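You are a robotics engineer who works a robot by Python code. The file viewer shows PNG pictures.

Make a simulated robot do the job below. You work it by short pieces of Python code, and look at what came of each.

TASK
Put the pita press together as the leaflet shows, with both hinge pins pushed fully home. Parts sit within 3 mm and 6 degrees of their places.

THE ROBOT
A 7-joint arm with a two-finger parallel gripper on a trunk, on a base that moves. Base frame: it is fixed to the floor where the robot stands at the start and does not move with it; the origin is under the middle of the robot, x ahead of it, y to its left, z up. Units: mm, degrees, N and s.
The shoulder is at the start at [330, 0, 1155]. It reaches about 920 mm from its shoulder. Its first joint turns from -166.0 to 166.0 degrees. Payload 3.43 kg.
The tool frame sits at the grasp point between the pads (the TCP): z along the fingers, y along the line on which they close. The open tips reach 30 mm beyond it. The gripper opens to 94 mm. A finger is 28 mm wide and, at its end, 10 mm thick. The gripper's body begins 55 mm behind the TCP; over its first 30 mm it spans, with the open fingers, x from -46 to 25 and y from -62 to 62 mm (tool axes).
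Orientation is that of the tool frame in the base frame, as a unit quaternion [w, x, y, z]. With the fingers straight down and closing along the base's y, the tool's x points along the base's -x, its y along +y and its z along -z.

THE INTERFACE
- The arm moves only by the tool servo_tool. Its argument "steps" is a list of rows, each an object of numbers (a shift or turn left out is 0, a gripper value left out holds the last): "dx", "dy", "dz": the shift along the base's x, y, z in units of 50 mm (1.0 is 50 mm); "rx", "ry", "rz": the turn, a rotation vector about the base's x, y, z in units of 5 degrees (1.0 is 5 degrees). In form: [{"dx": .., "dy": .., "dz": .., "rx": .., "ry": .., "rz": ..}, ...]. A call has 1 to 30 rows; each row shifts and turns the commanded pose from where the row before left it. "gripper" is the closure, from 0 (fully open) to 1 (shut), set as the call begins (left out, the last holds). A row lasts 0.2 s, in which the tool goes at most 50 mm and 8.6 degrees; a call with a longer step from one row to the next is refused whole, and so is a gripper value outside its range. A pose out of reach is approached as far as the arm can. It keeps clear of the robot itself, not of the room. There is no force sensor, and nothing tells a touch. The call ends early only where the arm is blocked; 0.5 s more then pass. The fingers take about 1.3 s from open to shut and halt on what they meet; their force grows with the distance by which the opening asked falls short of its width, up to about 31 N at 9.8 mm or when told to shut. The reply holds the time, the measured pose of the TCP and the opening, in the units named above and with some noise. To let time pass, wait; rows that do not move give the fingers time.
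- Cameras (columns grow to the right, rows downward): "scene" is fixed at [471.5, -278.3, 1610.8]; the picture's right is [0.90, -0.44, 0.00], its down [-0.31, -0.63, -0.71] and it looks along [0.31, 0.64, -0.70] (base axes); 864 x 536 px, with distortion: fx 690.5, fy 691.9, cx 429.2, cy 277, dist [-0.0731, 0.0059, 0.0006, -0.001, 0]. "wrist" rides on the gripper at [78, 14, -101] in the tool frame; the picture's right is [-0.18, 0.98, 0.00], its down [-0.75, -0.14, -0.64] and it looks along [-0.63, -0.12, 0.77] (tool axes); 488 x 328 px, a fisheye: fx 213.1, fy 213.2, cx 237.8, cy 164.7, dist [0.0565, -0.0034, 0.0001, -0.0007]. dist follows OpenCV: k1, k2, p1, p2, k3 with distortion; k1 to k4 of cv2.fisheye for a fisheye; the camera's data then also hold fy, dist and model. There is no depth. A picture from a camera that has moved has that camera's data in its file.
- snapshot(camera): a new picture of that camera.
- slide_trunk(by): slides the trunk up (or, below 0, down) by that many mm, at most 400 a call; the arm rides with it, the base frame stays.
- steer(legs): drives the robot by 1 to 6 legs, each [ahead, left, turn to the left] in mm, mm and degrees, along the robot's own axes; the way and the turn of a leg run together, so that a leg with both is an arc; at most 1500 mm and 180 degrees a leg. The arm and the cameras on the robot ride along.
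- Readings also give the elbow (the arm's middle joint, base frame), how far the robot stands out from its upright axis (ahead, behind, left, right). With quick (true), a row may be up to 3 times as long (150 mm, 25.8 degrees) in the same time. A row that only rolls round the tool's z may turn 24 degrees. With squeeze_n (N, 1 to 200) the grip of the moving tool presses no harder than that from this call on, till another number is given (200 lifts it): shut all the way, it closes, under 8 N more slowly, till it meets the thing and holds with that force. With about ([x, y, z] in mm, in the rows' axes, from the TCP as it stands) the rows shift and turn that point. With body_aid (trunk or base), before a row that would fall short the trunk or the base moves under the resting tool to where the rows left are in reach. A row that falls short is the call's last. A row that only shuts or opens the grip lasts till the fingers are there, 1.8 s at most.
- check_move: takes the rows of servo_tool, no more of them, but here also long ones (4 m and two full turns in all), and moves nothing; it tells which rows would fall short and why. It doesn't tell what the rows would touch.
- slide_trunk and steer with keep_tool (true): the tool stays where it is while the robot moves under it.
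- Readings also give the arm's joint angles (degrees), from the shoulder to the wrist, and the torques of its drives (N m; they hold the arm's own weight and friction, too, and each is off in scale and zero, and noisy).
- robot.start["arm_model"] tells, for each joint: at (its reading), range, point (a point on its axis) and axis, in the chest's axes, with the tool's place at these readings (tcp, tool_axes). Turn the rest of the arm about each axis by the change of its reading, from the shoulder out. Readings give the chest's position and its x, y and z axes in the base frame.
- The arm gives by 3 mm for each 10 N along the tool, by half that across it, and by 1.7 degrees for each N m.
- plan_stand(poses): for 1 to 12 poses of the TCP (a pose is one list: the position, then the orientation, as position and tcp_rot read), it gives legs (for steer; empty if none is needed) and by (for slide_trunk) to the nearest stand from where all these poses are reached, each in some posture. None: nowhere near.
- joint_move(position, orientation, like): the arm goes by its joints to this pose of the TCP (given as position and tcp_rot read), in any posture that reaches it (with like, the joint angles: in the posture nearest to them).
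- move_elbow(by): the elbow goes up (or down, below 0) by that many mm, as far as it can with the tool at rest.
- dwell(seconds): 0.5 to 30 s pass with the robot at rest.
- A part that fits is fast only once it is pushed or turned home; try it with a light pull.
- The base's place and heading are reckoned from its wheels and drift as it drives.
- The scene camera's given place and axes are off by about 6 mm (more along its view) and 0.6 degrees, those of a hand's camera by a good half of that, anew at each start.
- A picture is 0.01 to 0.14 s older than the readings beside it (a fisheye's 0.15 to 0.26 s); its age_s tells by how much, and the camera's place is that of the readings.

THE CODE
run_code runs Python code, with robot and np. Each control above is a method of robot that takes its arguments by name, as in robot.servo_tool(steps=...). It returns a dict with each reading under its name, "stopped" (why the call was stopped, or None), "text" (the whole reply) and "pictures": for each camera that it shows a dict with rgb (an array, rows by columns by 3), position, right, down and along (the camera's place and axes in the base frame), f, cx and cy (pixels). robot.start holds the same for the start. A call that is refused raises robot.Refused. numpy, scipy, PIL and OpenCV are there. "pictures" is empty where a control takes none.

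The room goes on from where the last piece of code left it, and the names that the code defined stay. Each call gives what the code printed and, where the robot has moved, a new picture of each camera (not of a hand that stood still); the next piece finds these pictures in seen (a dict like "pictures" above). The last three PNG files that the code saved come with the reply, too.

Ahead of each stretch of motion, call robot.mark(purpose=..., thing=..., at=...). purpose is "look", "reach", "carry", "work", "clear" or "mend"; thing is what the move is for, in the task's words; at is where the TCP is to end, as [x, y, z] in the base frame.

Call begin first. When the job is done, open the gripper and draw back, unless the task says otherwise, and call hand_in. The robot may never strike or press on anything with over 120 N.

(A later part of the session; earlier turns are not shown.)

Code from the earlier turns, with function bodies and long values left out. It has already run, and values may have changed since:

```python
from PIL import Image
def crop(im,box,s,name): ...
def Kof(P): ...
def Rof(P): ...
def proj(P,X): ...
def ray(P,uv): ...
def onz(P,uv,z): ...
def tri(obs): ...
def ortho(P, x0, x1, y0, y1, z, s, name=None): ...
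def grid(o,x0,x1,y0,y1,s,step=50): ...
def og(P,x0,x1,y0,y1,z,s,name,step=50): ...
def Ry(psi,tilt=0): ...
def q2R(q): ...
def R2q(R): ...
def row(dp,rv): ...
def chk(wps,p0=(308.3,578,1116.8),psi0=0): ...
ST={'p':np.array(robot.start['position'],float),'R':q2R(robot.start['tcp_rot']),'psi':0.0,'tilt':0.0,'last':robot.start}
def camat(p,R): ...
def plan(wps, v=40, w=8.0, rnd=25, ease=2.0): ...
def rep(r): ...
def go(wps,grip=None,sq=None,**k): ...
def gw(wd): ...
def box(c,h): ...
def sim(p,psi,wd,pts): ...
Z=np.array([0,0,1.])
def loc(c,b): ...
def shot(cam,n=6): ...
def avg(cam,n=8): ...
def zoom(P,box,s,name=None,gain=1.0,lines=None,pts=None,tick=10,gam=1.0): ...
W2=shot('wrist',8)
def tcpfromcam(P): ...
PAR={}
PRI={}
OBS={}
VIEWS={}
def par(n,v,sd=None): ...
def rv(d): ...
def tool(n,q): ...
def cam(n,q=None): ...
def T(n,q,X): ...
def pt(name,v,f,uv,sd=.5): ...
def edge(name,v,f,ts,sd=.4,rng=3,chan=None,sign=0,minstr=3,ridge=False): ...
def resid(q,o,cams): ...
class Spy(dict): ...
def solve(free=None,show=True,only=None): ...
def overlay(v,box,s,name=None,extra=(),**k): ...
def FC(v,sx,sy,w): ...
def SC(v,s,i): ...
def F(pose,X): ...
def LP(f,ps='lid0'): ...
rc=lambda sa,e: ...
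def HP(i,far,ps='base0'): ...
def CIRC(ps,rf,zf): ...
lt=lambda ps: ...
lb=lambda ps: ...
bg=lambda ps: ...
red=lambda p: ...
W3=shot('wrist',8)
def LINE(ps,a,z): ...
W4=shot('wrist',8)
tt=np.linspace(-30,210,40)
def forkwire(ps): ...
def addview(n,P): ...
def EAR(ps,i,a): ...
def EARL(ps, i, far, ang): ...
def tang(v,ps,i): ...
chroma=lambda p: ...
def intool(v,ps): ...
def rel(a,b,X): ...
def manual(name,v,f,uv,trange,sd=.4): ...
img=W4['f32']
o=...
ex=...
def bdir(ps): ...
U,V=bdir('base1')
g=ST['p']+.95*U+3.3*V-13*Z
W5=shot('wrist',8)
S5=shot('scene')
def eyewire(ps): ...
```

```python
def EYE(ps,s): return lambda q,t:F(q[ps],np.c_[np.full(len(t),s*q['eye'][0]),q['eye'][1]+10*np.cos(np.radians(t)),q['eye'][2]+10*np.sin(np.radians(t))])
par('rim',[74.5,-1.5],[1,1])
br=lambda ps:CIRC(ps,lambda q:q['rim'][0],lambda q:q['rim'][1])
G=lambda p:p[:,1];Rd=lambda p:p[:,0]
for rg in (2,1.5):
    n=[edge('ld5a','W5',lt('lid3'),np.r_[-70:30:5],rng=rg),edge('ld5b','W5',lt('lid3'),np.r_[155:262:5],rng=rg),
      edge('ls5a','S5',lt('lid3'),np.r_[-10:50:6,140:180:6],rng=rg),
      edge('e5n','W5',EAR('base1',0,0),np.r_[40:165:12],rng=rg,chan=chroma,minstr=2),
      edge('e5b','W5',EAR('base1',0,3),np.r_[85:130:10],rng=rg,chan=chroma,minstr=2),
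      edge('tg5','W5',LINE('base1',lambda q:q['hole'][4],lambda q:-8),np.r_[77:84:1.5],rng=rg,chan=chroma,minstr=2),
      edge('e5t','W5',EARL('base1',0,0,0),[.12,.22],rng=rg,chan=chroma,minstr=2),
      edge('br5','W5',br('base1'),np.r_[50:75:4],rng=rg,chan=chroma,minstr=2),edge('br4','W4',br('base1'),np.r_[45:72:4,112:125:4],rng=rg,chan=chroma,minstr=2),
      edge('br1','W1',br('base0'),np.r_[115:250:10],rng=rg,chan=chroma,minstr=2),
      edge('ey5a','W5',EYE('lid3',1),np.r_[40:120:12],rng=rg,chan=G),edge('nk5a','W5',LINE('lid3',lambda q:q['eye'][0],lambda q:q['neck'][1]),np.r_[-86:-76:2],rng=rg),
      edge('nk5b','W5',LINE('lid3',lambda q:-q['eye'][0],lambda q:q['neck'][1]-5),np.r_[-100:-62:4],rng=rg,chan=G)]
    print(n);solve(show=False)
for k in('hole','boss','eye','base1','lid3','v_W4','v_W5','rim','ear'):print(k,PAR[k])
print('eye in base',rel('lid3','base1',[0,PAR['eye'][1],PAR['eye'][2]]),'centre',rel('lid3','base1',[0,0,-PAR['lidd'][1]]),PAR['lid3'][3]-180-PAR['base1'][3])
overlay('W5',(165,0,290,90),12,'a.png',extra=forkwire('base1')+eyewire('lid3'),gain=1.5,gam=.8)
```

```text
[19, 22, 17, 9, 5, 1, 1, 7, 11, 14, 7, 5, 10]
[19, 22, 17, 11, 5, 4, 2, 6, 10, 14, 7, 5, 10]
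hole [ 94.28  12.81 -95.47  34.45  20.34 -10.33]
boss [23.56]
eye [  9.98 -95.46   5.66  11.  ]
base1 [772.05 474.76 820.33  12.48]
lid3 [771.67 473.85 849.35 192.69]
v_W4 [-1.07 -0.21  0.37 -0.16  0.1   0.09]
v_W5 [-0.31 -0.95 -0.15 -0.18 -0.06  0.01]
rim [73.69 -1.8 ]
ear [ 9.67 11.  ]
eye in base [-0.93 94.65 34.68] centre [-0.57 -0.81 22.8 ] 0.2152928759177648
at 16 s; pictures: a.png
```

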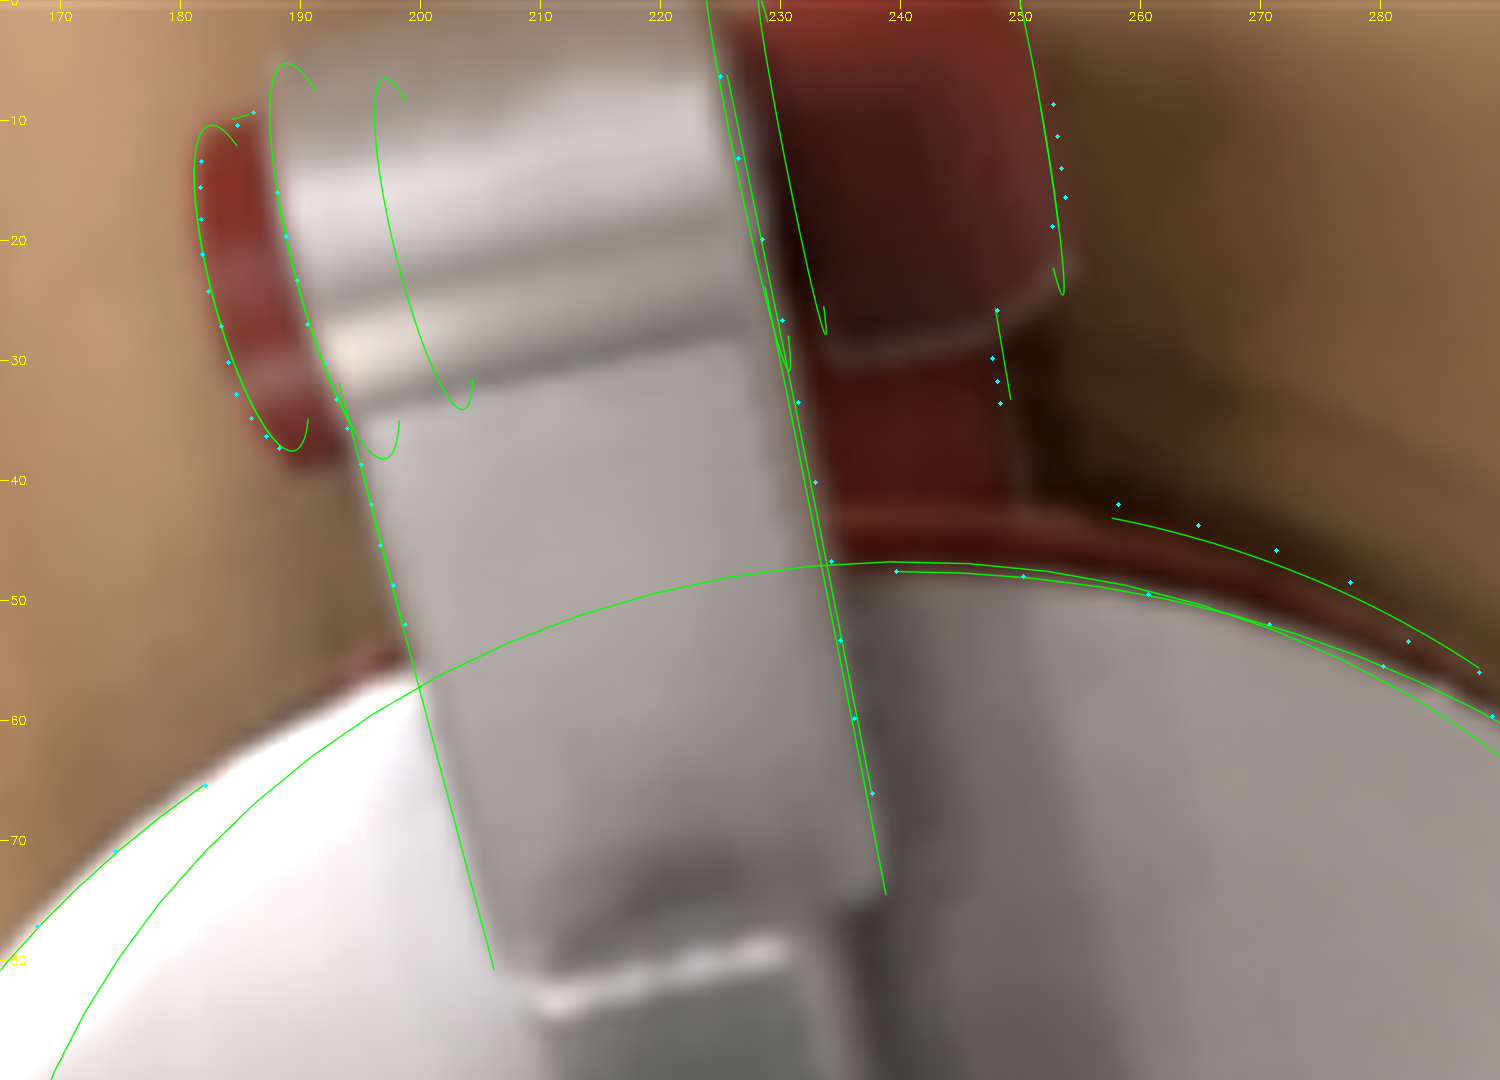

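```python
g=ST['p']+.9*U+.3*V
r=go([(*(g-1.5*Z),ST['psi']),(*(g-19*Z),ST['psi'])],v=6,ease=1)
W6=shot('wrist',8);S6=shot('scene');addview('W6',W6);addview('S6',S6)
par('lid4',PAR['lid3']+np.r_[ST['p']-W5['cmd'][0],0]);PAR['v_W6'][:]=PAR['v_W5']
OBS['hold6']=('x',None,lambda q:intool('W6','lid4')(q)-intool('W4','lid2')(q),None,.05)
solve(free=['v_W6'],show=False)
Image.fromarray(np.vstack([overlay('W6',(165,0,290,70),12,extra=forkwire('base1')+eyewire('lid4'),gain=1.7,gam=.8),zoom(W6,(165,0,290,70),12,gain=1.7,gam=.8)])).save('a.png')
zoom(S6,(325,215,440,325),10,'c.png',gain=1.4)
```

```text
t 17.6 stop None pos [767.5, 495.7, 865.4] err [-0.15 -1.1   1.4 ] roterr [0.23 0.11 0.37] w 13.7
  q [-71.5, 76.6, 70.8, 39.6, -66.6, -91.4, 111.8] tq [-1.72, 24.92, -11.84, 1.68, -1.2, 0.22, 0.42] elbow [476.9, 333.2, 1077.1] chest [329.8, 1.1, 1151.5] [0.4, 3.2, -0.3]
at 18 s; pictures: scene, wrist, a.png, c.png
```

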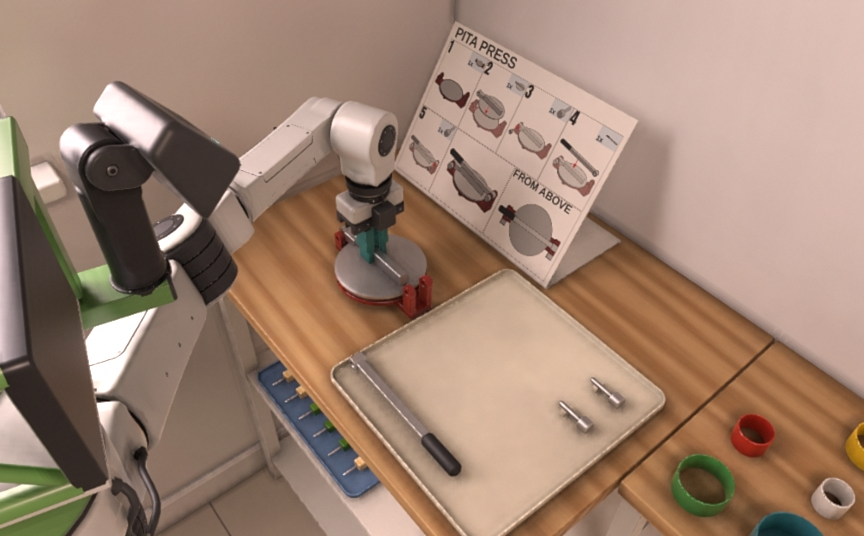

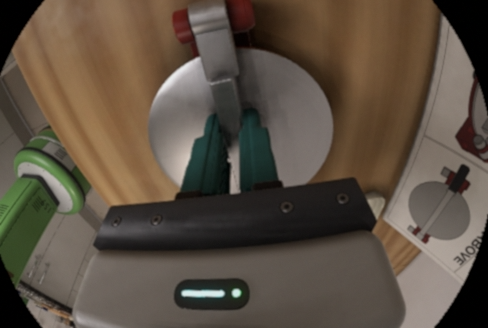

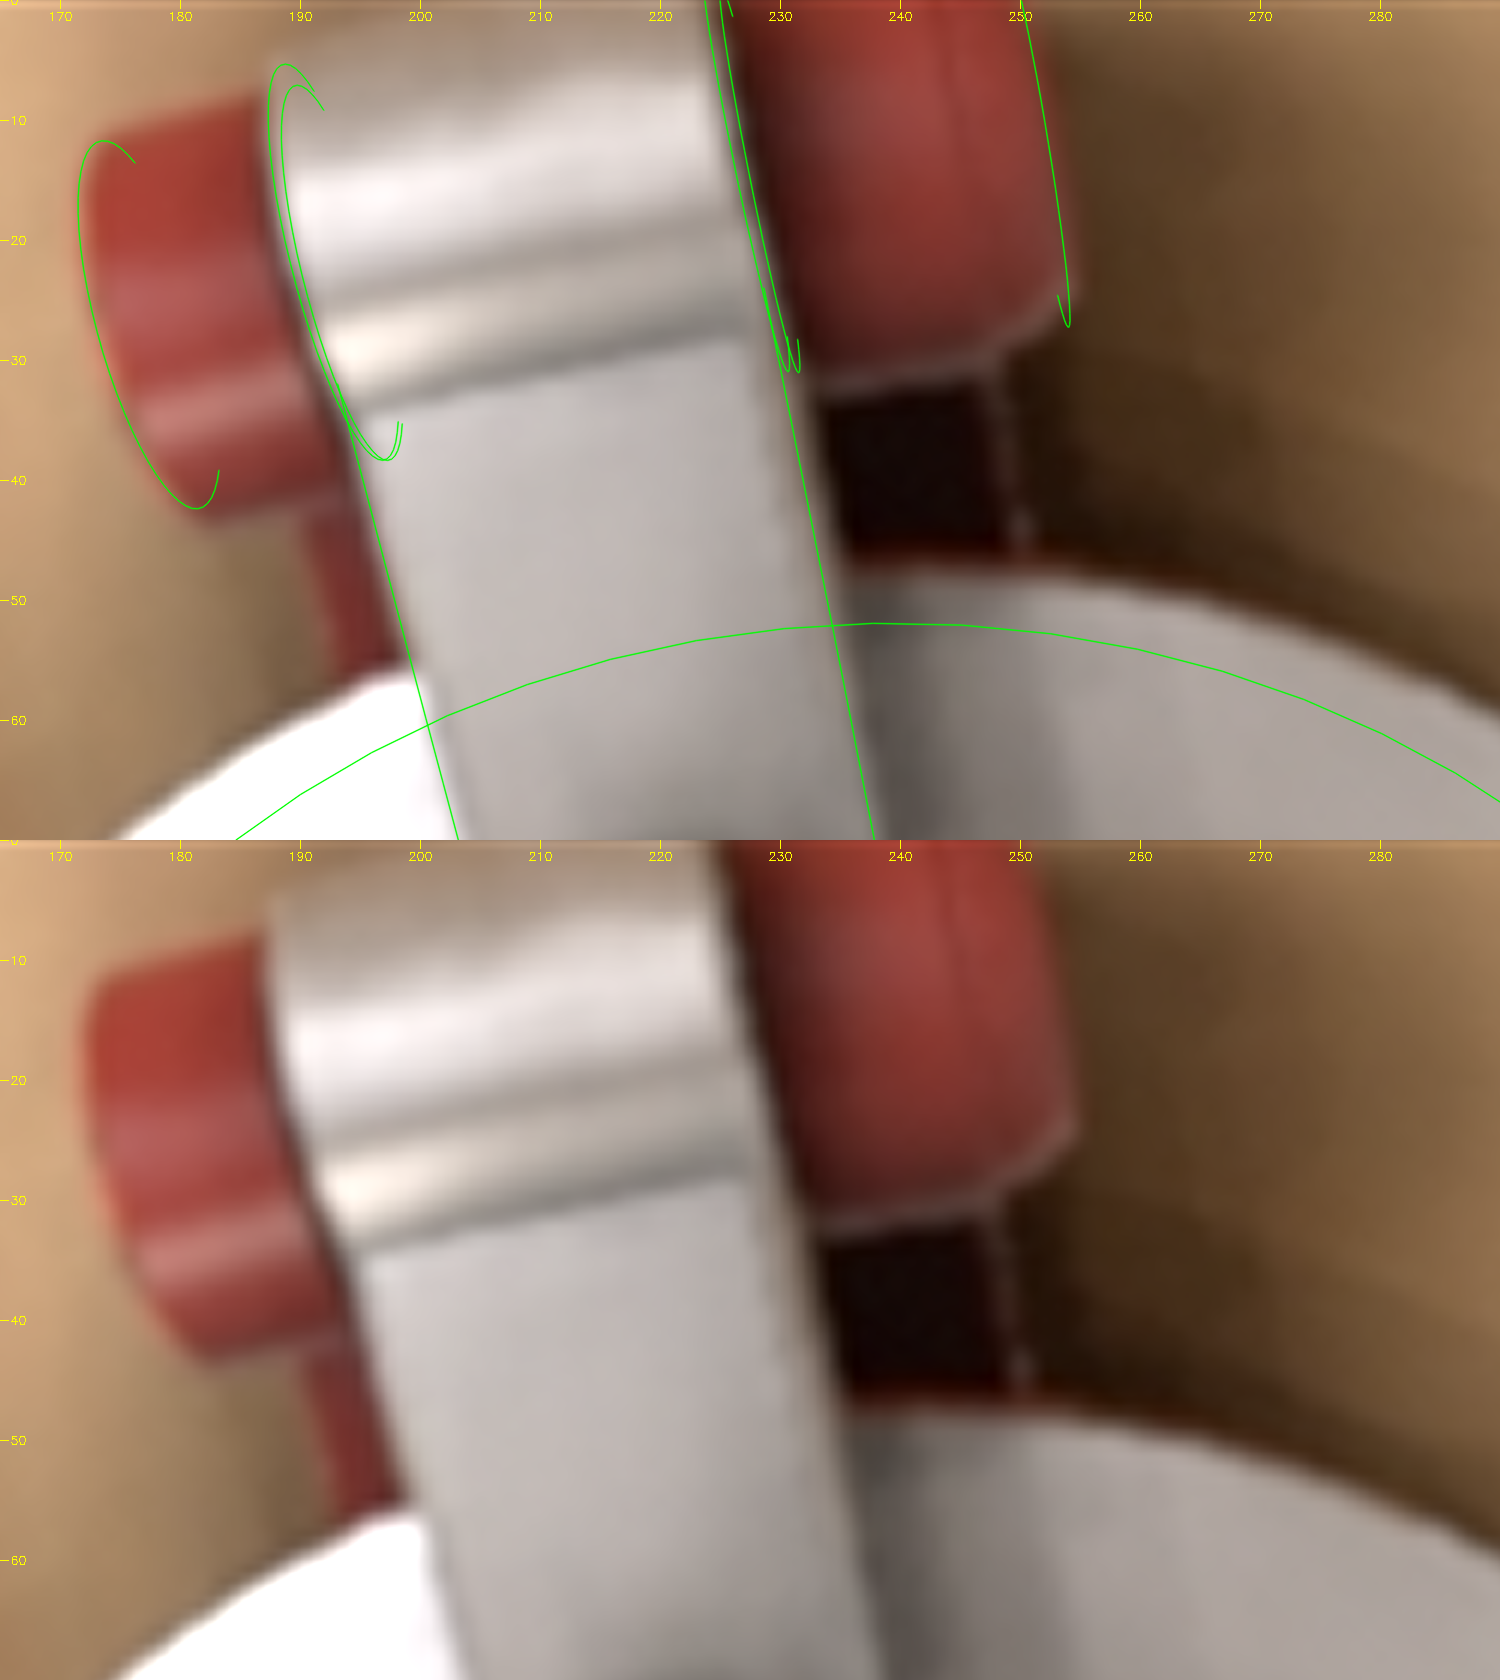

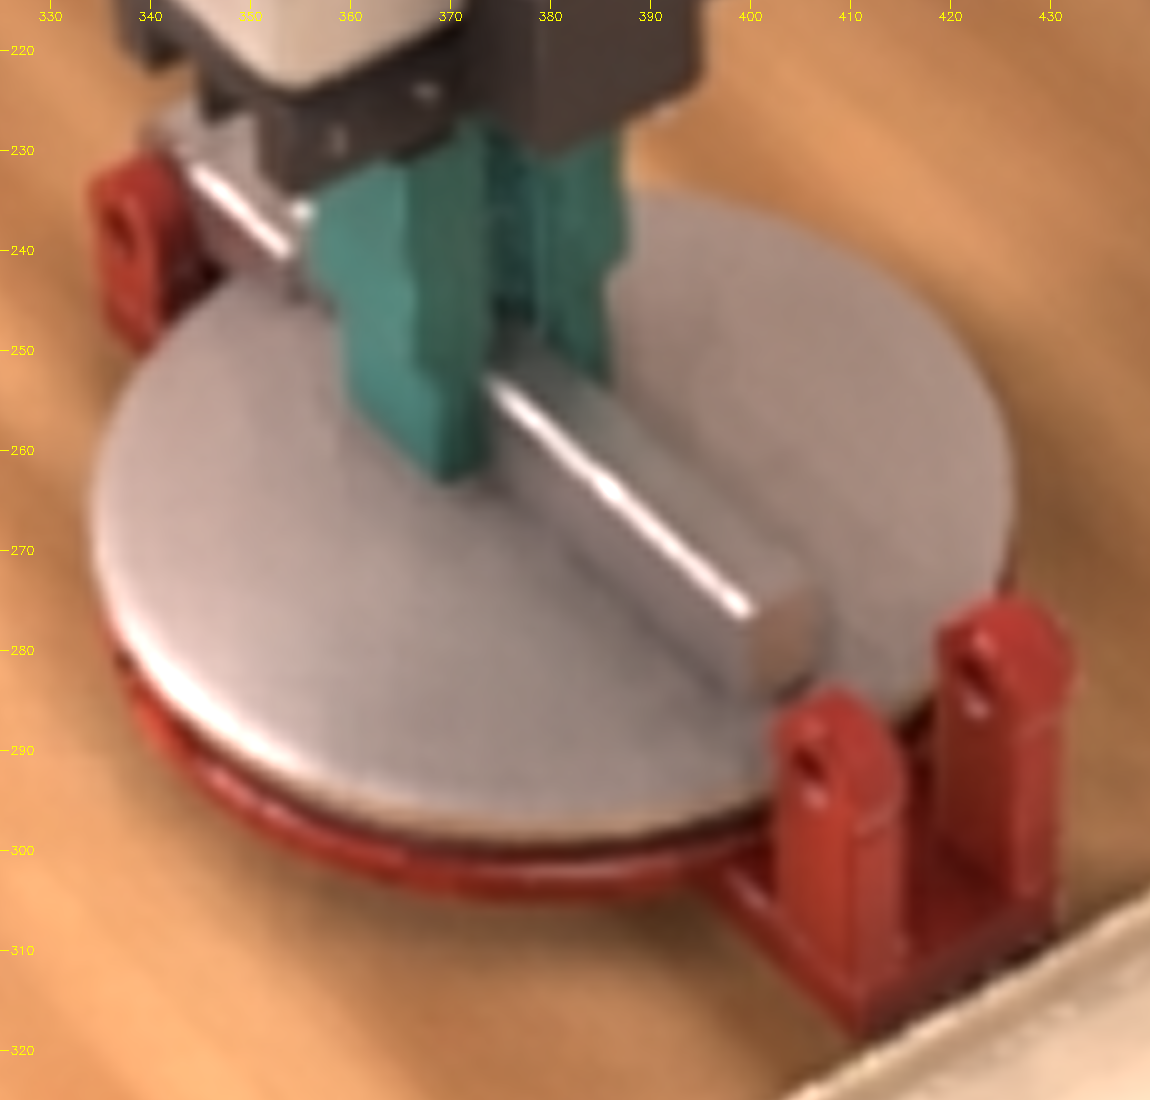

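```python
Image.fromarray(np.vstack([np.hstack([zoom(W3,(180,0,240,45),12,gain=1.6,gam=1.3),zoom(W2,(180,0,240,45),12,gain=1.6,gam=1.3)]),np.hstack([zoom(W6,(168,0,228,50),12,gain=1.6),overlay('S0',(536,364,572,394),20,gain=1.3,extra=[EYE('lid0',s)(PAR,np.linspace(0,360,60)) for s in(-1,1)])])])).save('a.png')
for W in (W3,W6):
  for c in (176,180,184,190,194,198):
    f=W['f32'][0:14,c];print(c,np.round(100*(f[:,0]-f[:,2])/(f[:,0]+f[:,2])),np.round(f[:,1]))
```

```text
176 [12. 12. 12. 12. 12. 12. 12. 12. 12. 12. 12. 12. 12. 12.] [110. 108. 108. 106. 104. 102. 102. 102. 102. 102. 102. 102. 101. 101.]
180 [12. 12. 12. 12. 12. 12. 12. 12. 12. 12. 12. 12. 12. 12.] [110. 107. 105. 103. 102. 102. 101. 102. 101. 100.  99.  98.  98.  98.]
184 [12. 12. 12. 12. 12. 12. 11. 11. 12. 11. 11. 11. 11. 12.] [107. 104. 101. 100.  98.  98.  98.  96.  93.  90.  90.  90.  89.  87.]
190 [11. 11. 12. 12. 11. 10. 10. 10.  9.  8.  8.  7.  7.  7.] [ 91.  91.  91.  94. 102. 107. 108. 109. 110. 111. 112. 112. 114. 116.]
194 [11. 12. 11. 11. 10. 10. 10.  9.  9.  8.  8.  7.  7.  7.] [ 86.  85.  91. 102. 107. 109. 109. 109. 110. 112. 113. 114. 115. 116.]
198 [12. 11. 10. 10. 10. 10.  9.  9.  8.  8.  7.  7.  7.  6.] [ 79.  89. 102. 107. 109. 109. 110. 111. 112. 113. 114. 116. 118. 118.]
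176 [31. 31. 31. 31. 31. 31. 31. 32. 31. 33. 37. 47. 56. 58.] [78. 79. 79. 78. 78. 77. 77. 76. 76. 73. 63. 47. 35. 31.]
180 [32. 31. 31. 32. 32. 32. 32. 32. 34. 39. 48. 56. 59. 59.] [75. 75. 75. 74. 74. 73. 72. 72. 69. 59. 43. 33. 30. 29.]
184 [32. 32. 33. 33. 33. 33. 33. 35. 40. 50. 58. 59. 60. 60.] [71. 71. 70. 69. 68. 67. 66. 63. 54. 39. 29. 26. 25. 24.]
190 [32. 33. 32. 29. 25. 21. 18. 16. 13. 12. 10.  8.  7.  6.] [ 61.  60.  60.  62.  66.  69.  72.  75.  79.  83.  88.  94. 101. 107.]
194 [31. 30. 27. 23. 20. 18. 15. 13. 12. 11.  9.  8.  7.  5.] [ 56.  57.  60.  67.  71.  74.  77.  80.  82.  84.  88.  93.  98. 108.]
198 [29. 26. 22. 20. 18. 16. 14. 12. 11.  9.  8.  7.  5.  4.] [ 58.  62.  68.  71.  73.  76.  79.  81.  83.  87.  94. 101. 111. 120.]
at 18 s; pictures: a.png
```

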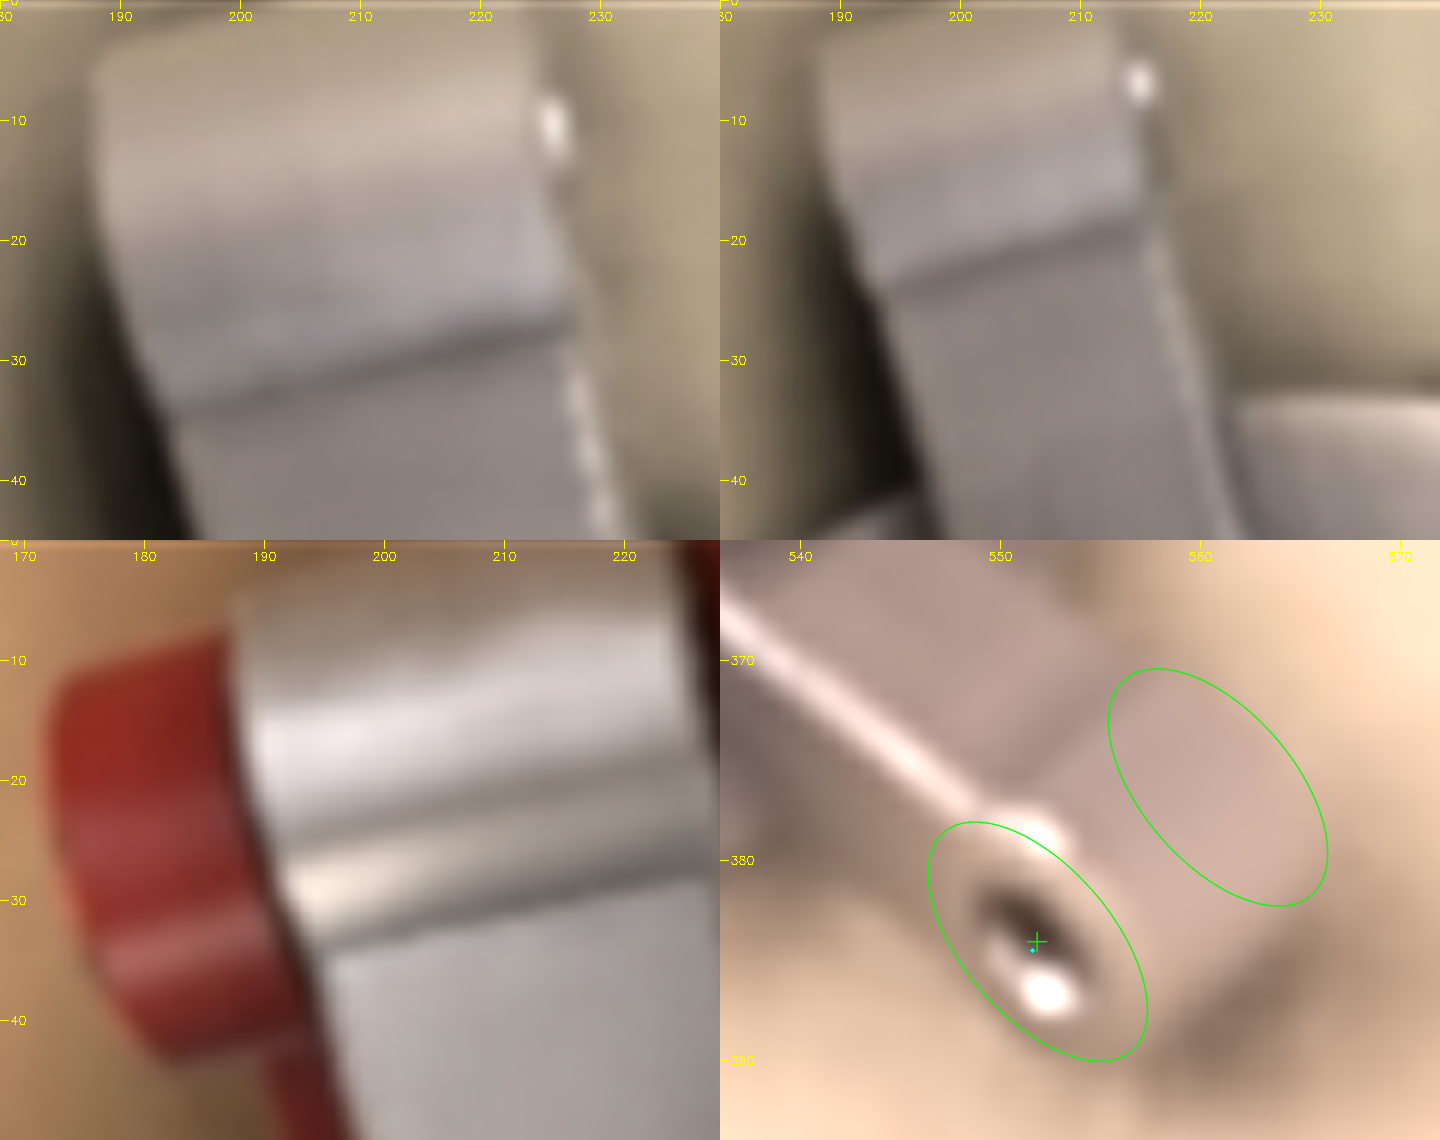

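```python
par('eyer',[10.5],1)
def EYE(ps,s): return lambda q,t:F(q[ps],np.c_[np.full(len(t),s*q['eye'][0]),q['eye'][1]+q['eyer'][0]*np.cos(np.radians(t)),q['eye'][2]+q['eyer'][0]*np.sin(np.radians(t))])
def EYEL(ps,ang): return lambda q,t:F(q[ps],np.c_[t,np.full(len(t),q['eye'][1]+q['eyer'][0]*np.cos(np.radians(ang))),np.full(len(t),q['eye'][2]+q['eyer'][0]*np.sin(np.radians(ang)))])
def JUN(ps): return lambda q,t:F(q[ps],np.c_[t,np.full(len(t),q['eye'][1]+np.sqrt(max(q['eyer'][0]**2-(q['neck'][1]-q['eye'][2])**2,1))),np.full(len(t),q['neck'][1])])
manual('eyf6','W6',EYEL('lid4',172),[(190,3.6),(194,2.3),(198,1.1)],(-10,10),.3)
manual('eyf3','W3',EYEL('lid1',172),[(190,3.6),(194,2.4),(198,1.0)],(-10,10),.3)
manual('eyf2','W2',EYEL('lid0',172),[(190,2.8),(194,1.7)],(-10,10),.5)
manual('jn3','W3',JUN('lid1'),[(197,33.6),(210,30.6),(222,27.8)],(-10,10),.4)
manual('jn2','W2',JUN('lid0'),[(196,23.6),(205,21.2),(213,19)],(-10,10),.4)
manual('ef6','W6',EARL('base1',0,0,8),[(176,10.7),(180,9.4),(184,8.2)],(0,1),.3)
manual('ef5','W5',EARL('base1',0,0,8),[(184,10.0),(186,9.4)],(0,1),.4);OBS.pop('e5t')
print(edge('en6','W6',EARL('base1',0,0,172),[.2,.35,.5],rng=3,chan=G,sd=.3),edge('e6n','W6',EAR('base1',0,0),np.r_[40:150:12],rng=2,chan=G),
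 edge('ld6a','W6',lt('lid4'),np.r_[-70:30:5],rng=2),edge('ld6b','W6',lt('lid4'),np.r_[155:262:5],rng=2),edge('ls6a','S6',lt('lid4'),np.r_[-10:40:6,140:180:6,-50:-10:6],rng=2))
for k in('br5','br4','br1','tg5'): OBS.pop(k,None)
pt('h6sn','S6',HP(0,0,'base1'),(337.2,238.6))
solve(show=False)
for k in('hole','boss','eye','eyer','neck','base1','lid4','v_W4','v_W5','v_W6','ear'):print(k,PAR[k])
print('eye in base',rel('lid4','base1',[0,PAR['eye'][1],PAR['eye'][2]]),'centre',rel('lid4','base1',[0,0,-PAR['lidd'][1]]),PAR['lid4'][3]-180-PAR['base1'][3])
overlay('W6',(165,0,260,70),14,'a.png',extra=forkwire('base1')+[EYE('lid4',s)(PAR,tt) for s in(-1,1)],gain=1.5,gam=.8)
```

```text
3 10 19 22 23
hole [ 94.8   11.41 -95.2   33.95  20.43 -10.35]
boss [23.47]
eye [  9.97 -96.07   5.65  11.  ]
eyer [10.22]
neck [-59.9   12.56]
base1 [772.   474.53 820.88  12.12]
lid4 [772.48 475.21 830.13 192.62]
v_W4 [-0.73 -0.68  0.17 -0.2   0.06 -0.02]
v_W5 [-0.04 -0.01 -0.9  -0.14  0.    0.16]
v_W6 [-0.1  -0.3   0.05 -0.12  0.08  0.04]
ear [10.18 11.  ]
eye in base [-0.22 96.62 14.9 ] centre [0.61 0.56 3.09] 0.4934624321797294
at 18 s; pictures: a.png
```

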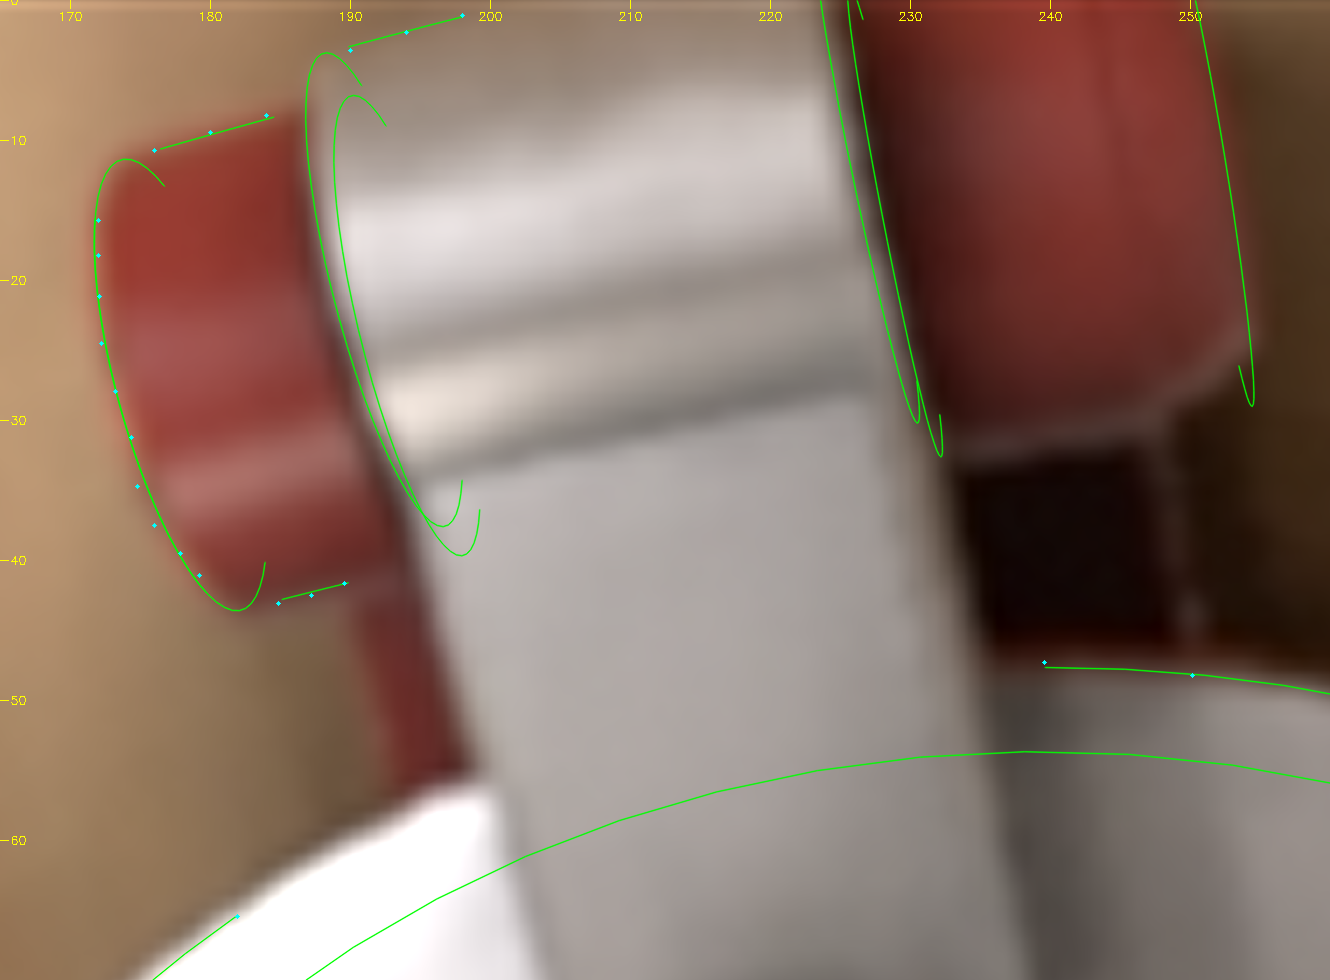

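```python
g=ST['p']-1.35*V-0.2*U
r=go([(*(g-1.5*Z),ST['psi']-.2),(*(g-4.2*Z),ST['psi']-.2)],v=2.5,ease=.5)
W7=shot('wrist',8);S7=shot('scene');addview('W7',W7);addview('S7',S7)
Image.fromarray(np.vstack([zoom(W7,(165,0,290,70),12,gain=1.7,gam=.8),zoom(W6,(165,0,290,70),12,gain=1.7,gam=.8)])).save('a.png')
zoom(S7,(325,215,440,325),10,'c.png',gain=1.4)
for c in (176,180,184,190,194,198):
    f=W7['f32'][0:14,c];print(c,np.round(100*(f[:,0]-f[:,2])/(f[:,0]+f[:,2])),np.round(f[:,1]))
```

```text
t 18.6 stop None pos [767.1, 495.2, 861.0] err [-0.65 -0.24  1.2 ] roterr [ 0.32  0.03 -0.07] w 13.7
  q [-71.7, 76.1, 70.9, 40.0, -66.3, -91.1, 112.1] tq [-1.5, 25.16, -11.82, 1.73, -1.2, 0.13, 0.38] elbow [477.2, 334.4, 1075.1] chest [329.8, 1.1, 1151.5] [0.4, 3.2, -0.3]
176 [32. 31. 32. 32. 32. 31. 32. 32. 34. 39. 49. 58. 59. 60.] [77. 77. 77. 76. 75. 75. 75. 74. 71. 61. 45. 34. 31. 29.]
180 [32. 31. 32. 32. 33. 32. 33. 36. 43. 53. 59. 60. 60. 61.] [75. 75. 74. 73. 72. 72. 71. 68. 56. 41. 32. 30. 29. 28.]
184 [33. 33. 33. 33. 33. 33. 35. 42. 51. 57. 57. 58. 57. 56.] [69. 68. 68. 66. 66. 65. 62. 50. 36. 28. 26. 24. 25. 27.]
190 [32. 32. 31. 28. 25. 22. 19. 16. 14. 12. 10.  9.  7.  6.] [ 58.  57.  58.  61.  65.  68.  72.  75.  78.  82.  87.  92.  98. 104.]
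194 [30. 29. 27. 23. 20. 18. 16. 13. 12. 11. 10.  8.  7.  6.] [ 56.  57.  61.  67.  71.  74.  78.  82.  83.  84.  88.  93.  98. 106.]
198 [29. 27. 24. 22. 19. 17. 15. 13. 12. 10.  9.  7.  6.  5.] [ 59.  62.  67.  69.  72.  75.  78.  80.  83.  86.  91.  98. 106. 117.]
at 19 s; pictures: scene, wrist, a.png, c.png
```

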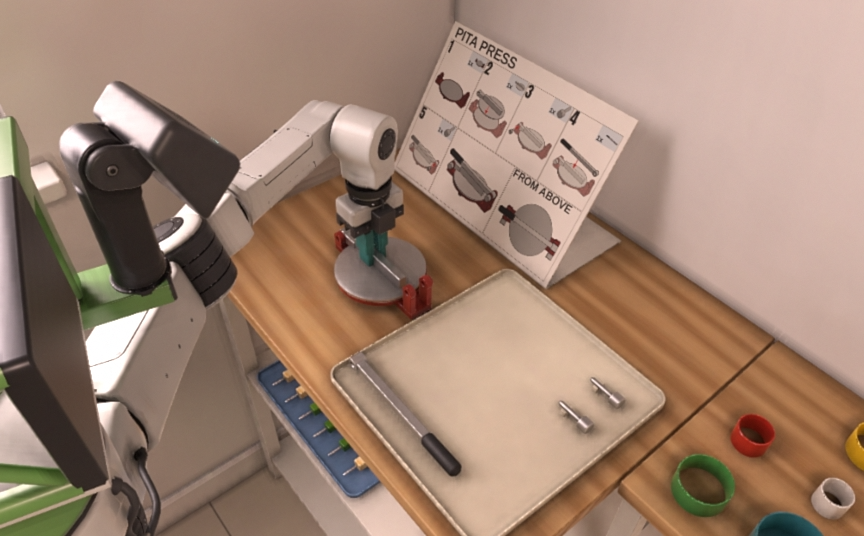

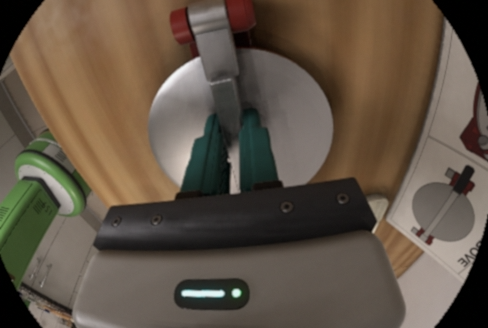

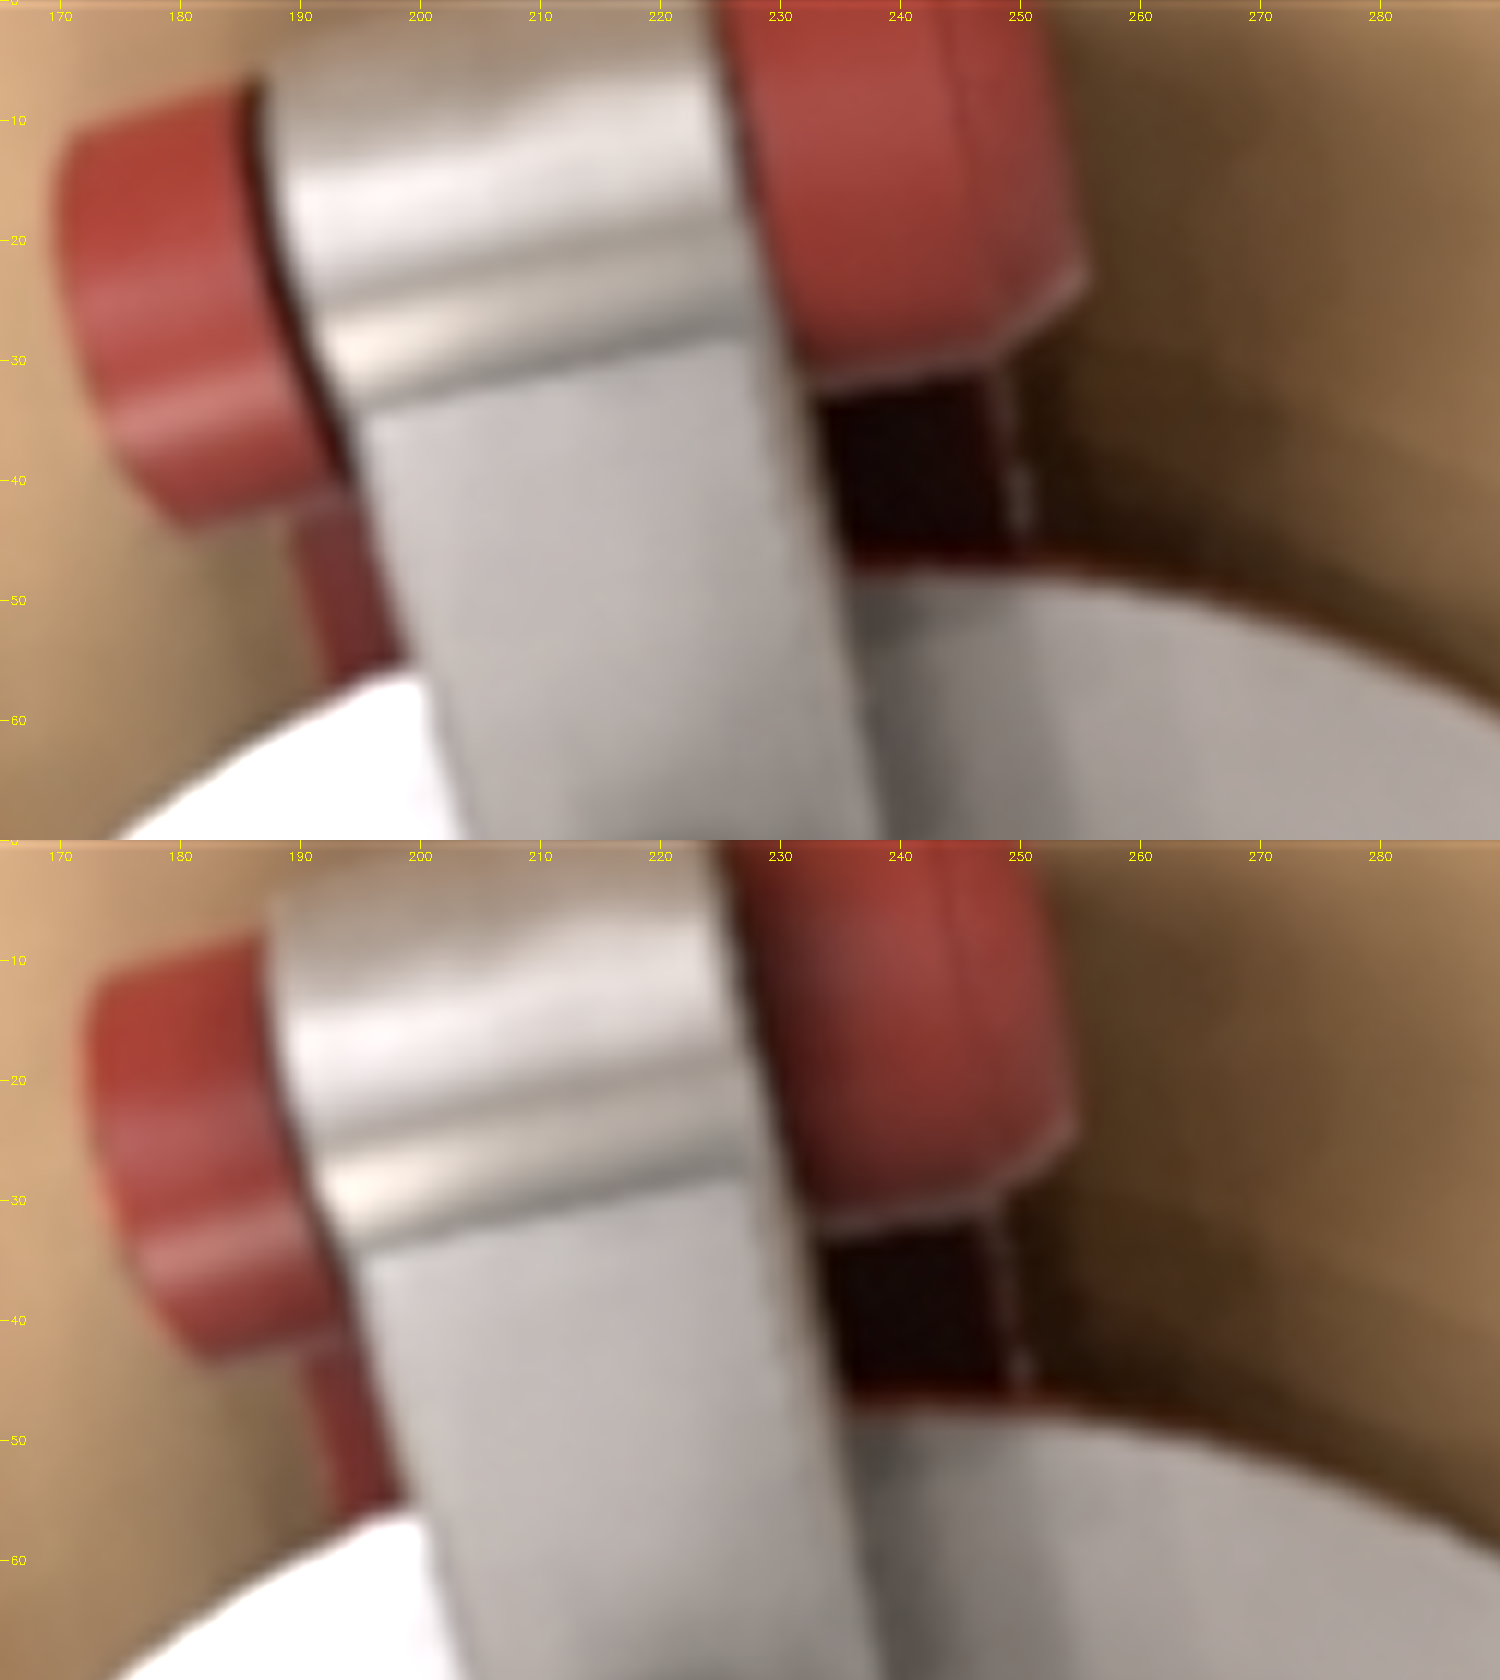

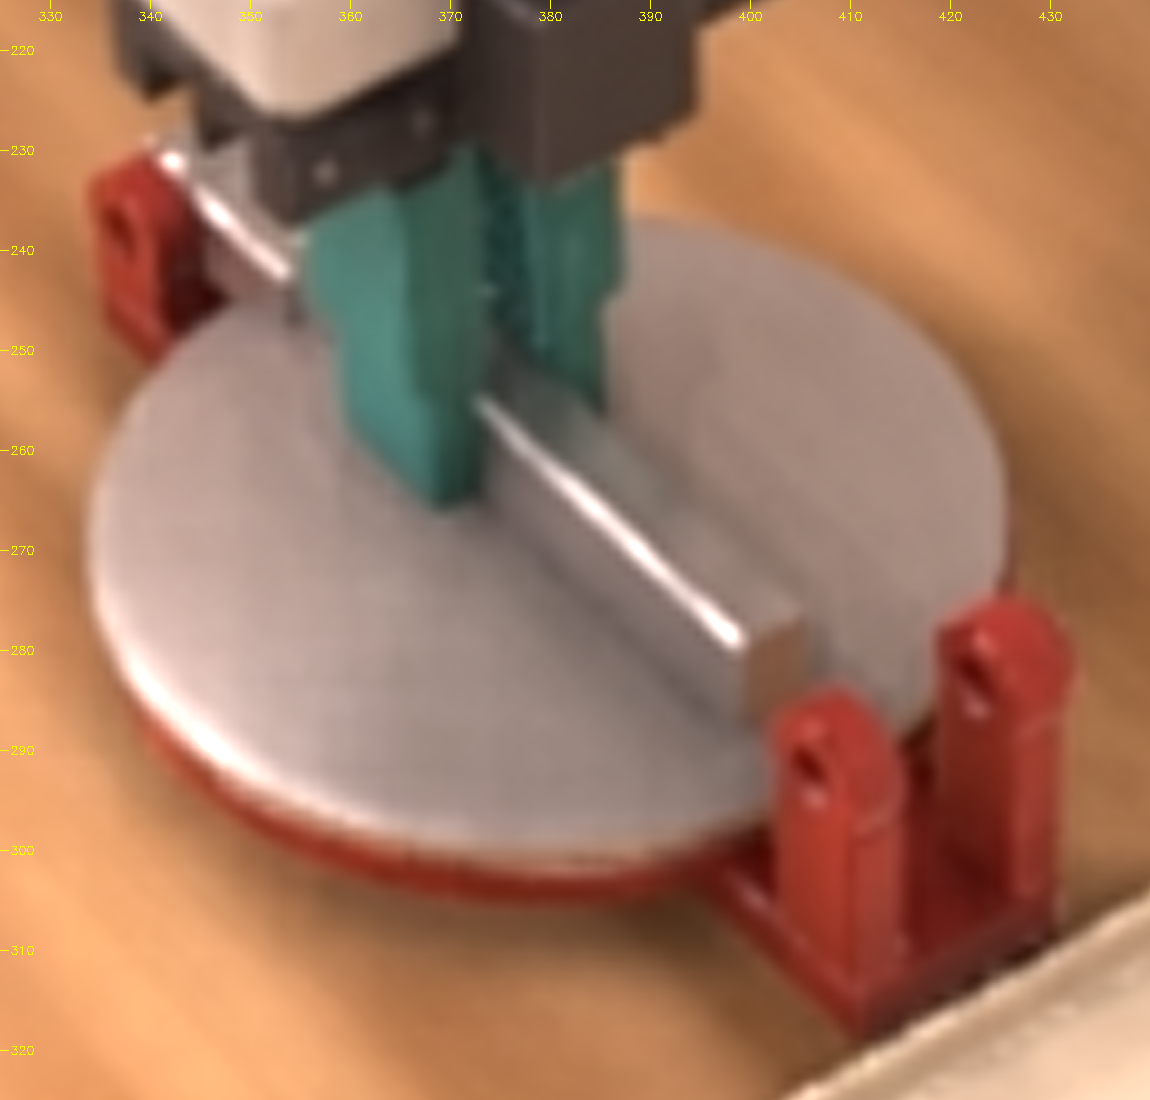

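```python
g=ST['p']-0.7*V-1.6*Z
r=go([(*g,ST['psi'])],v=2.5,ease=.2)
W8=shot('wrist',6)
for c in (176,180,184,190,194,198):
    f=W8['f32'][0:14,c];print(c,np.round(100*(f[:,0]-f[:,2])/(f[:,0]+f[:,2])),np.round(f[:,1]))
robot.mark(purpose="clear",thing="lid (upper plate) of the pita press",at=[g[0],g[1],930])
r=robot.servo_tool(steps=[{}],gripper=gw(40));ST['last']=r;rep(r)
W9=shot('wrist',8);S9=shot('scene');addview('W9',W9);addview('S9',S9)
Image.fromarray(np.vstack([zoom(W8,(165,0,290,70),12,gain=1.7,gam=.8),zoom(W9,(165,0,290,70),12,gain=1.7,gam=.8)])).save('a.png')
zoom(S9,(550,365,632,440),16,'c.png',gain=1.1)
for c in (176,180,184,190,194,198):
    f=W9['f32'][0:14,c];print(c,np.round(100*(f[:,0]-f[:,2])/(f[:,0]+f[:,2])),np.round(f[:,1]))
```

```text
t 19.0 stop None pos [767.7, 493.7, 859.7] err [-0.2  -1.06  1.5 ] roterr [ 0.16  0.02 -0.07] w 13.7
  q [-71.6, 76.1, 70.9, 40.1, -66.3, -91.1, 112.0] tq [-1.54, 24.47, -10.55, 2.03, -1.12, 0.09, 0.35] elbow [477.2, 334.4, 1075.1] chest [329.8, 1.0, 1151.5] [0.4, 3.2, -0.3]
176 [31. 31. 31. 31. 32. 31. 32. 32. 33. 38. 48. 55. 58. 59.] [79. 78. 78. 78. 77. 76. 76. 76. 73. 64. 47. 36. 32. 31.]
180 [32. 32. 32. 32. 32. 32. 32. 35. 41. 52. 59. 60. 60. 60.] [76. 76. 75. 74. 73. 72. 72. 69. 57. 42. 33. 30. 29. 29.]
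184 [33. 32. 33. 33. 33. 33. 35. 41. 51. 57. 58. 59. 58. 56.] [70. 68. 68. 66. 65. 64. 61. 51. 36. 28. 25. 23. 25. 27.]
190 [31. 31. 30. 27. 24. 21. 18. 15. 13. 11. 10.  8.  7.  6.] [ 59.  59.  60.  62.  69.  72.  74.  78.  82.  85.  90.  98. 106. 113.]
194 [29. 29. 26. 22. 20. 18. 16. 13. 12. 11.  9.  8.  6.  5.] [ 57.  58.  62.  68.  72.  74.  78.  82.  84.  86.  90.  96. 102. 110.]
198 [28. 26. 23. 20. 18. 16. 14. 12. 11. 10.  9.  7.  6.  4.] [ 60.  63.  69.  72.  74.  77.  80.  82.  84.  87.  93. 101. 109. 119.]
t 19.9 stop None pos [767.6, 494.5, 858.4] err [-0.3  -0.26  0.2 ] roterr [ 0.32  0.03 -0.07] w 39.8
  q [-71.5, 76.0, 70.9, 39.8, -66.2, -90.9, 112.1] tq [-1.84, 22.39, -9.42, 1.04, -0.99, 0.2, 0.36] elbow [476.7, 332.8, 1072.2] chest [329.7, 1.0, 1151.5] [0.4, 3.2, -0.3]
176 [32. 32. 32. 32. 32. 32. 33. 37. 45. 55. 60. 60. 60. 60.] [76. 75. 75. 75. 74. 73. 72. 66. 51. 37. 31. 29. 29. 28.]
180 [33. 33. 33. 33. 33. 35. 39. 48. 57. 59. 60. 59. 59. 58.] [72. 72. 71. 70. 69. 67. 61. 47. 35. 31. 30. 30. 30. 30.]
184 [33. 33. 33. 33. 33. 35. 46. 69. 78. 79. 76. 75. 70. 73.] [65. 64. 63. 62. 61. 54. 36. 19. 13. 11. 10. 10. 11. 10.]
190 [31. 31. 31. 27. 23. 20. 18. 16. 14. 12. 10.  9.  7.  6.] [ 58.  56.  56.  59.  67.  70.  72.  76.  79.  82.  85.  90.  97. 105.]
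194 [30. 29. 26. 23. 20. 18. 16. 13. 12. 11. 10.  8.  7.  5.] [ 57.  56.  60.  67.  71.  73.  77.  80.  82.  83.  87.  92.  98. 107.]
198 [29. 26. 23. 21. 19. 16. 14. 13. 12. 11.  9.  7.  6.  5.] [ 58.  62.  68.  71.  73.  75.  78.  80.  82.  85.  90.  99. 107. 117.]
at 20 s; pictures: scene, wrist, a.png, c.png
```

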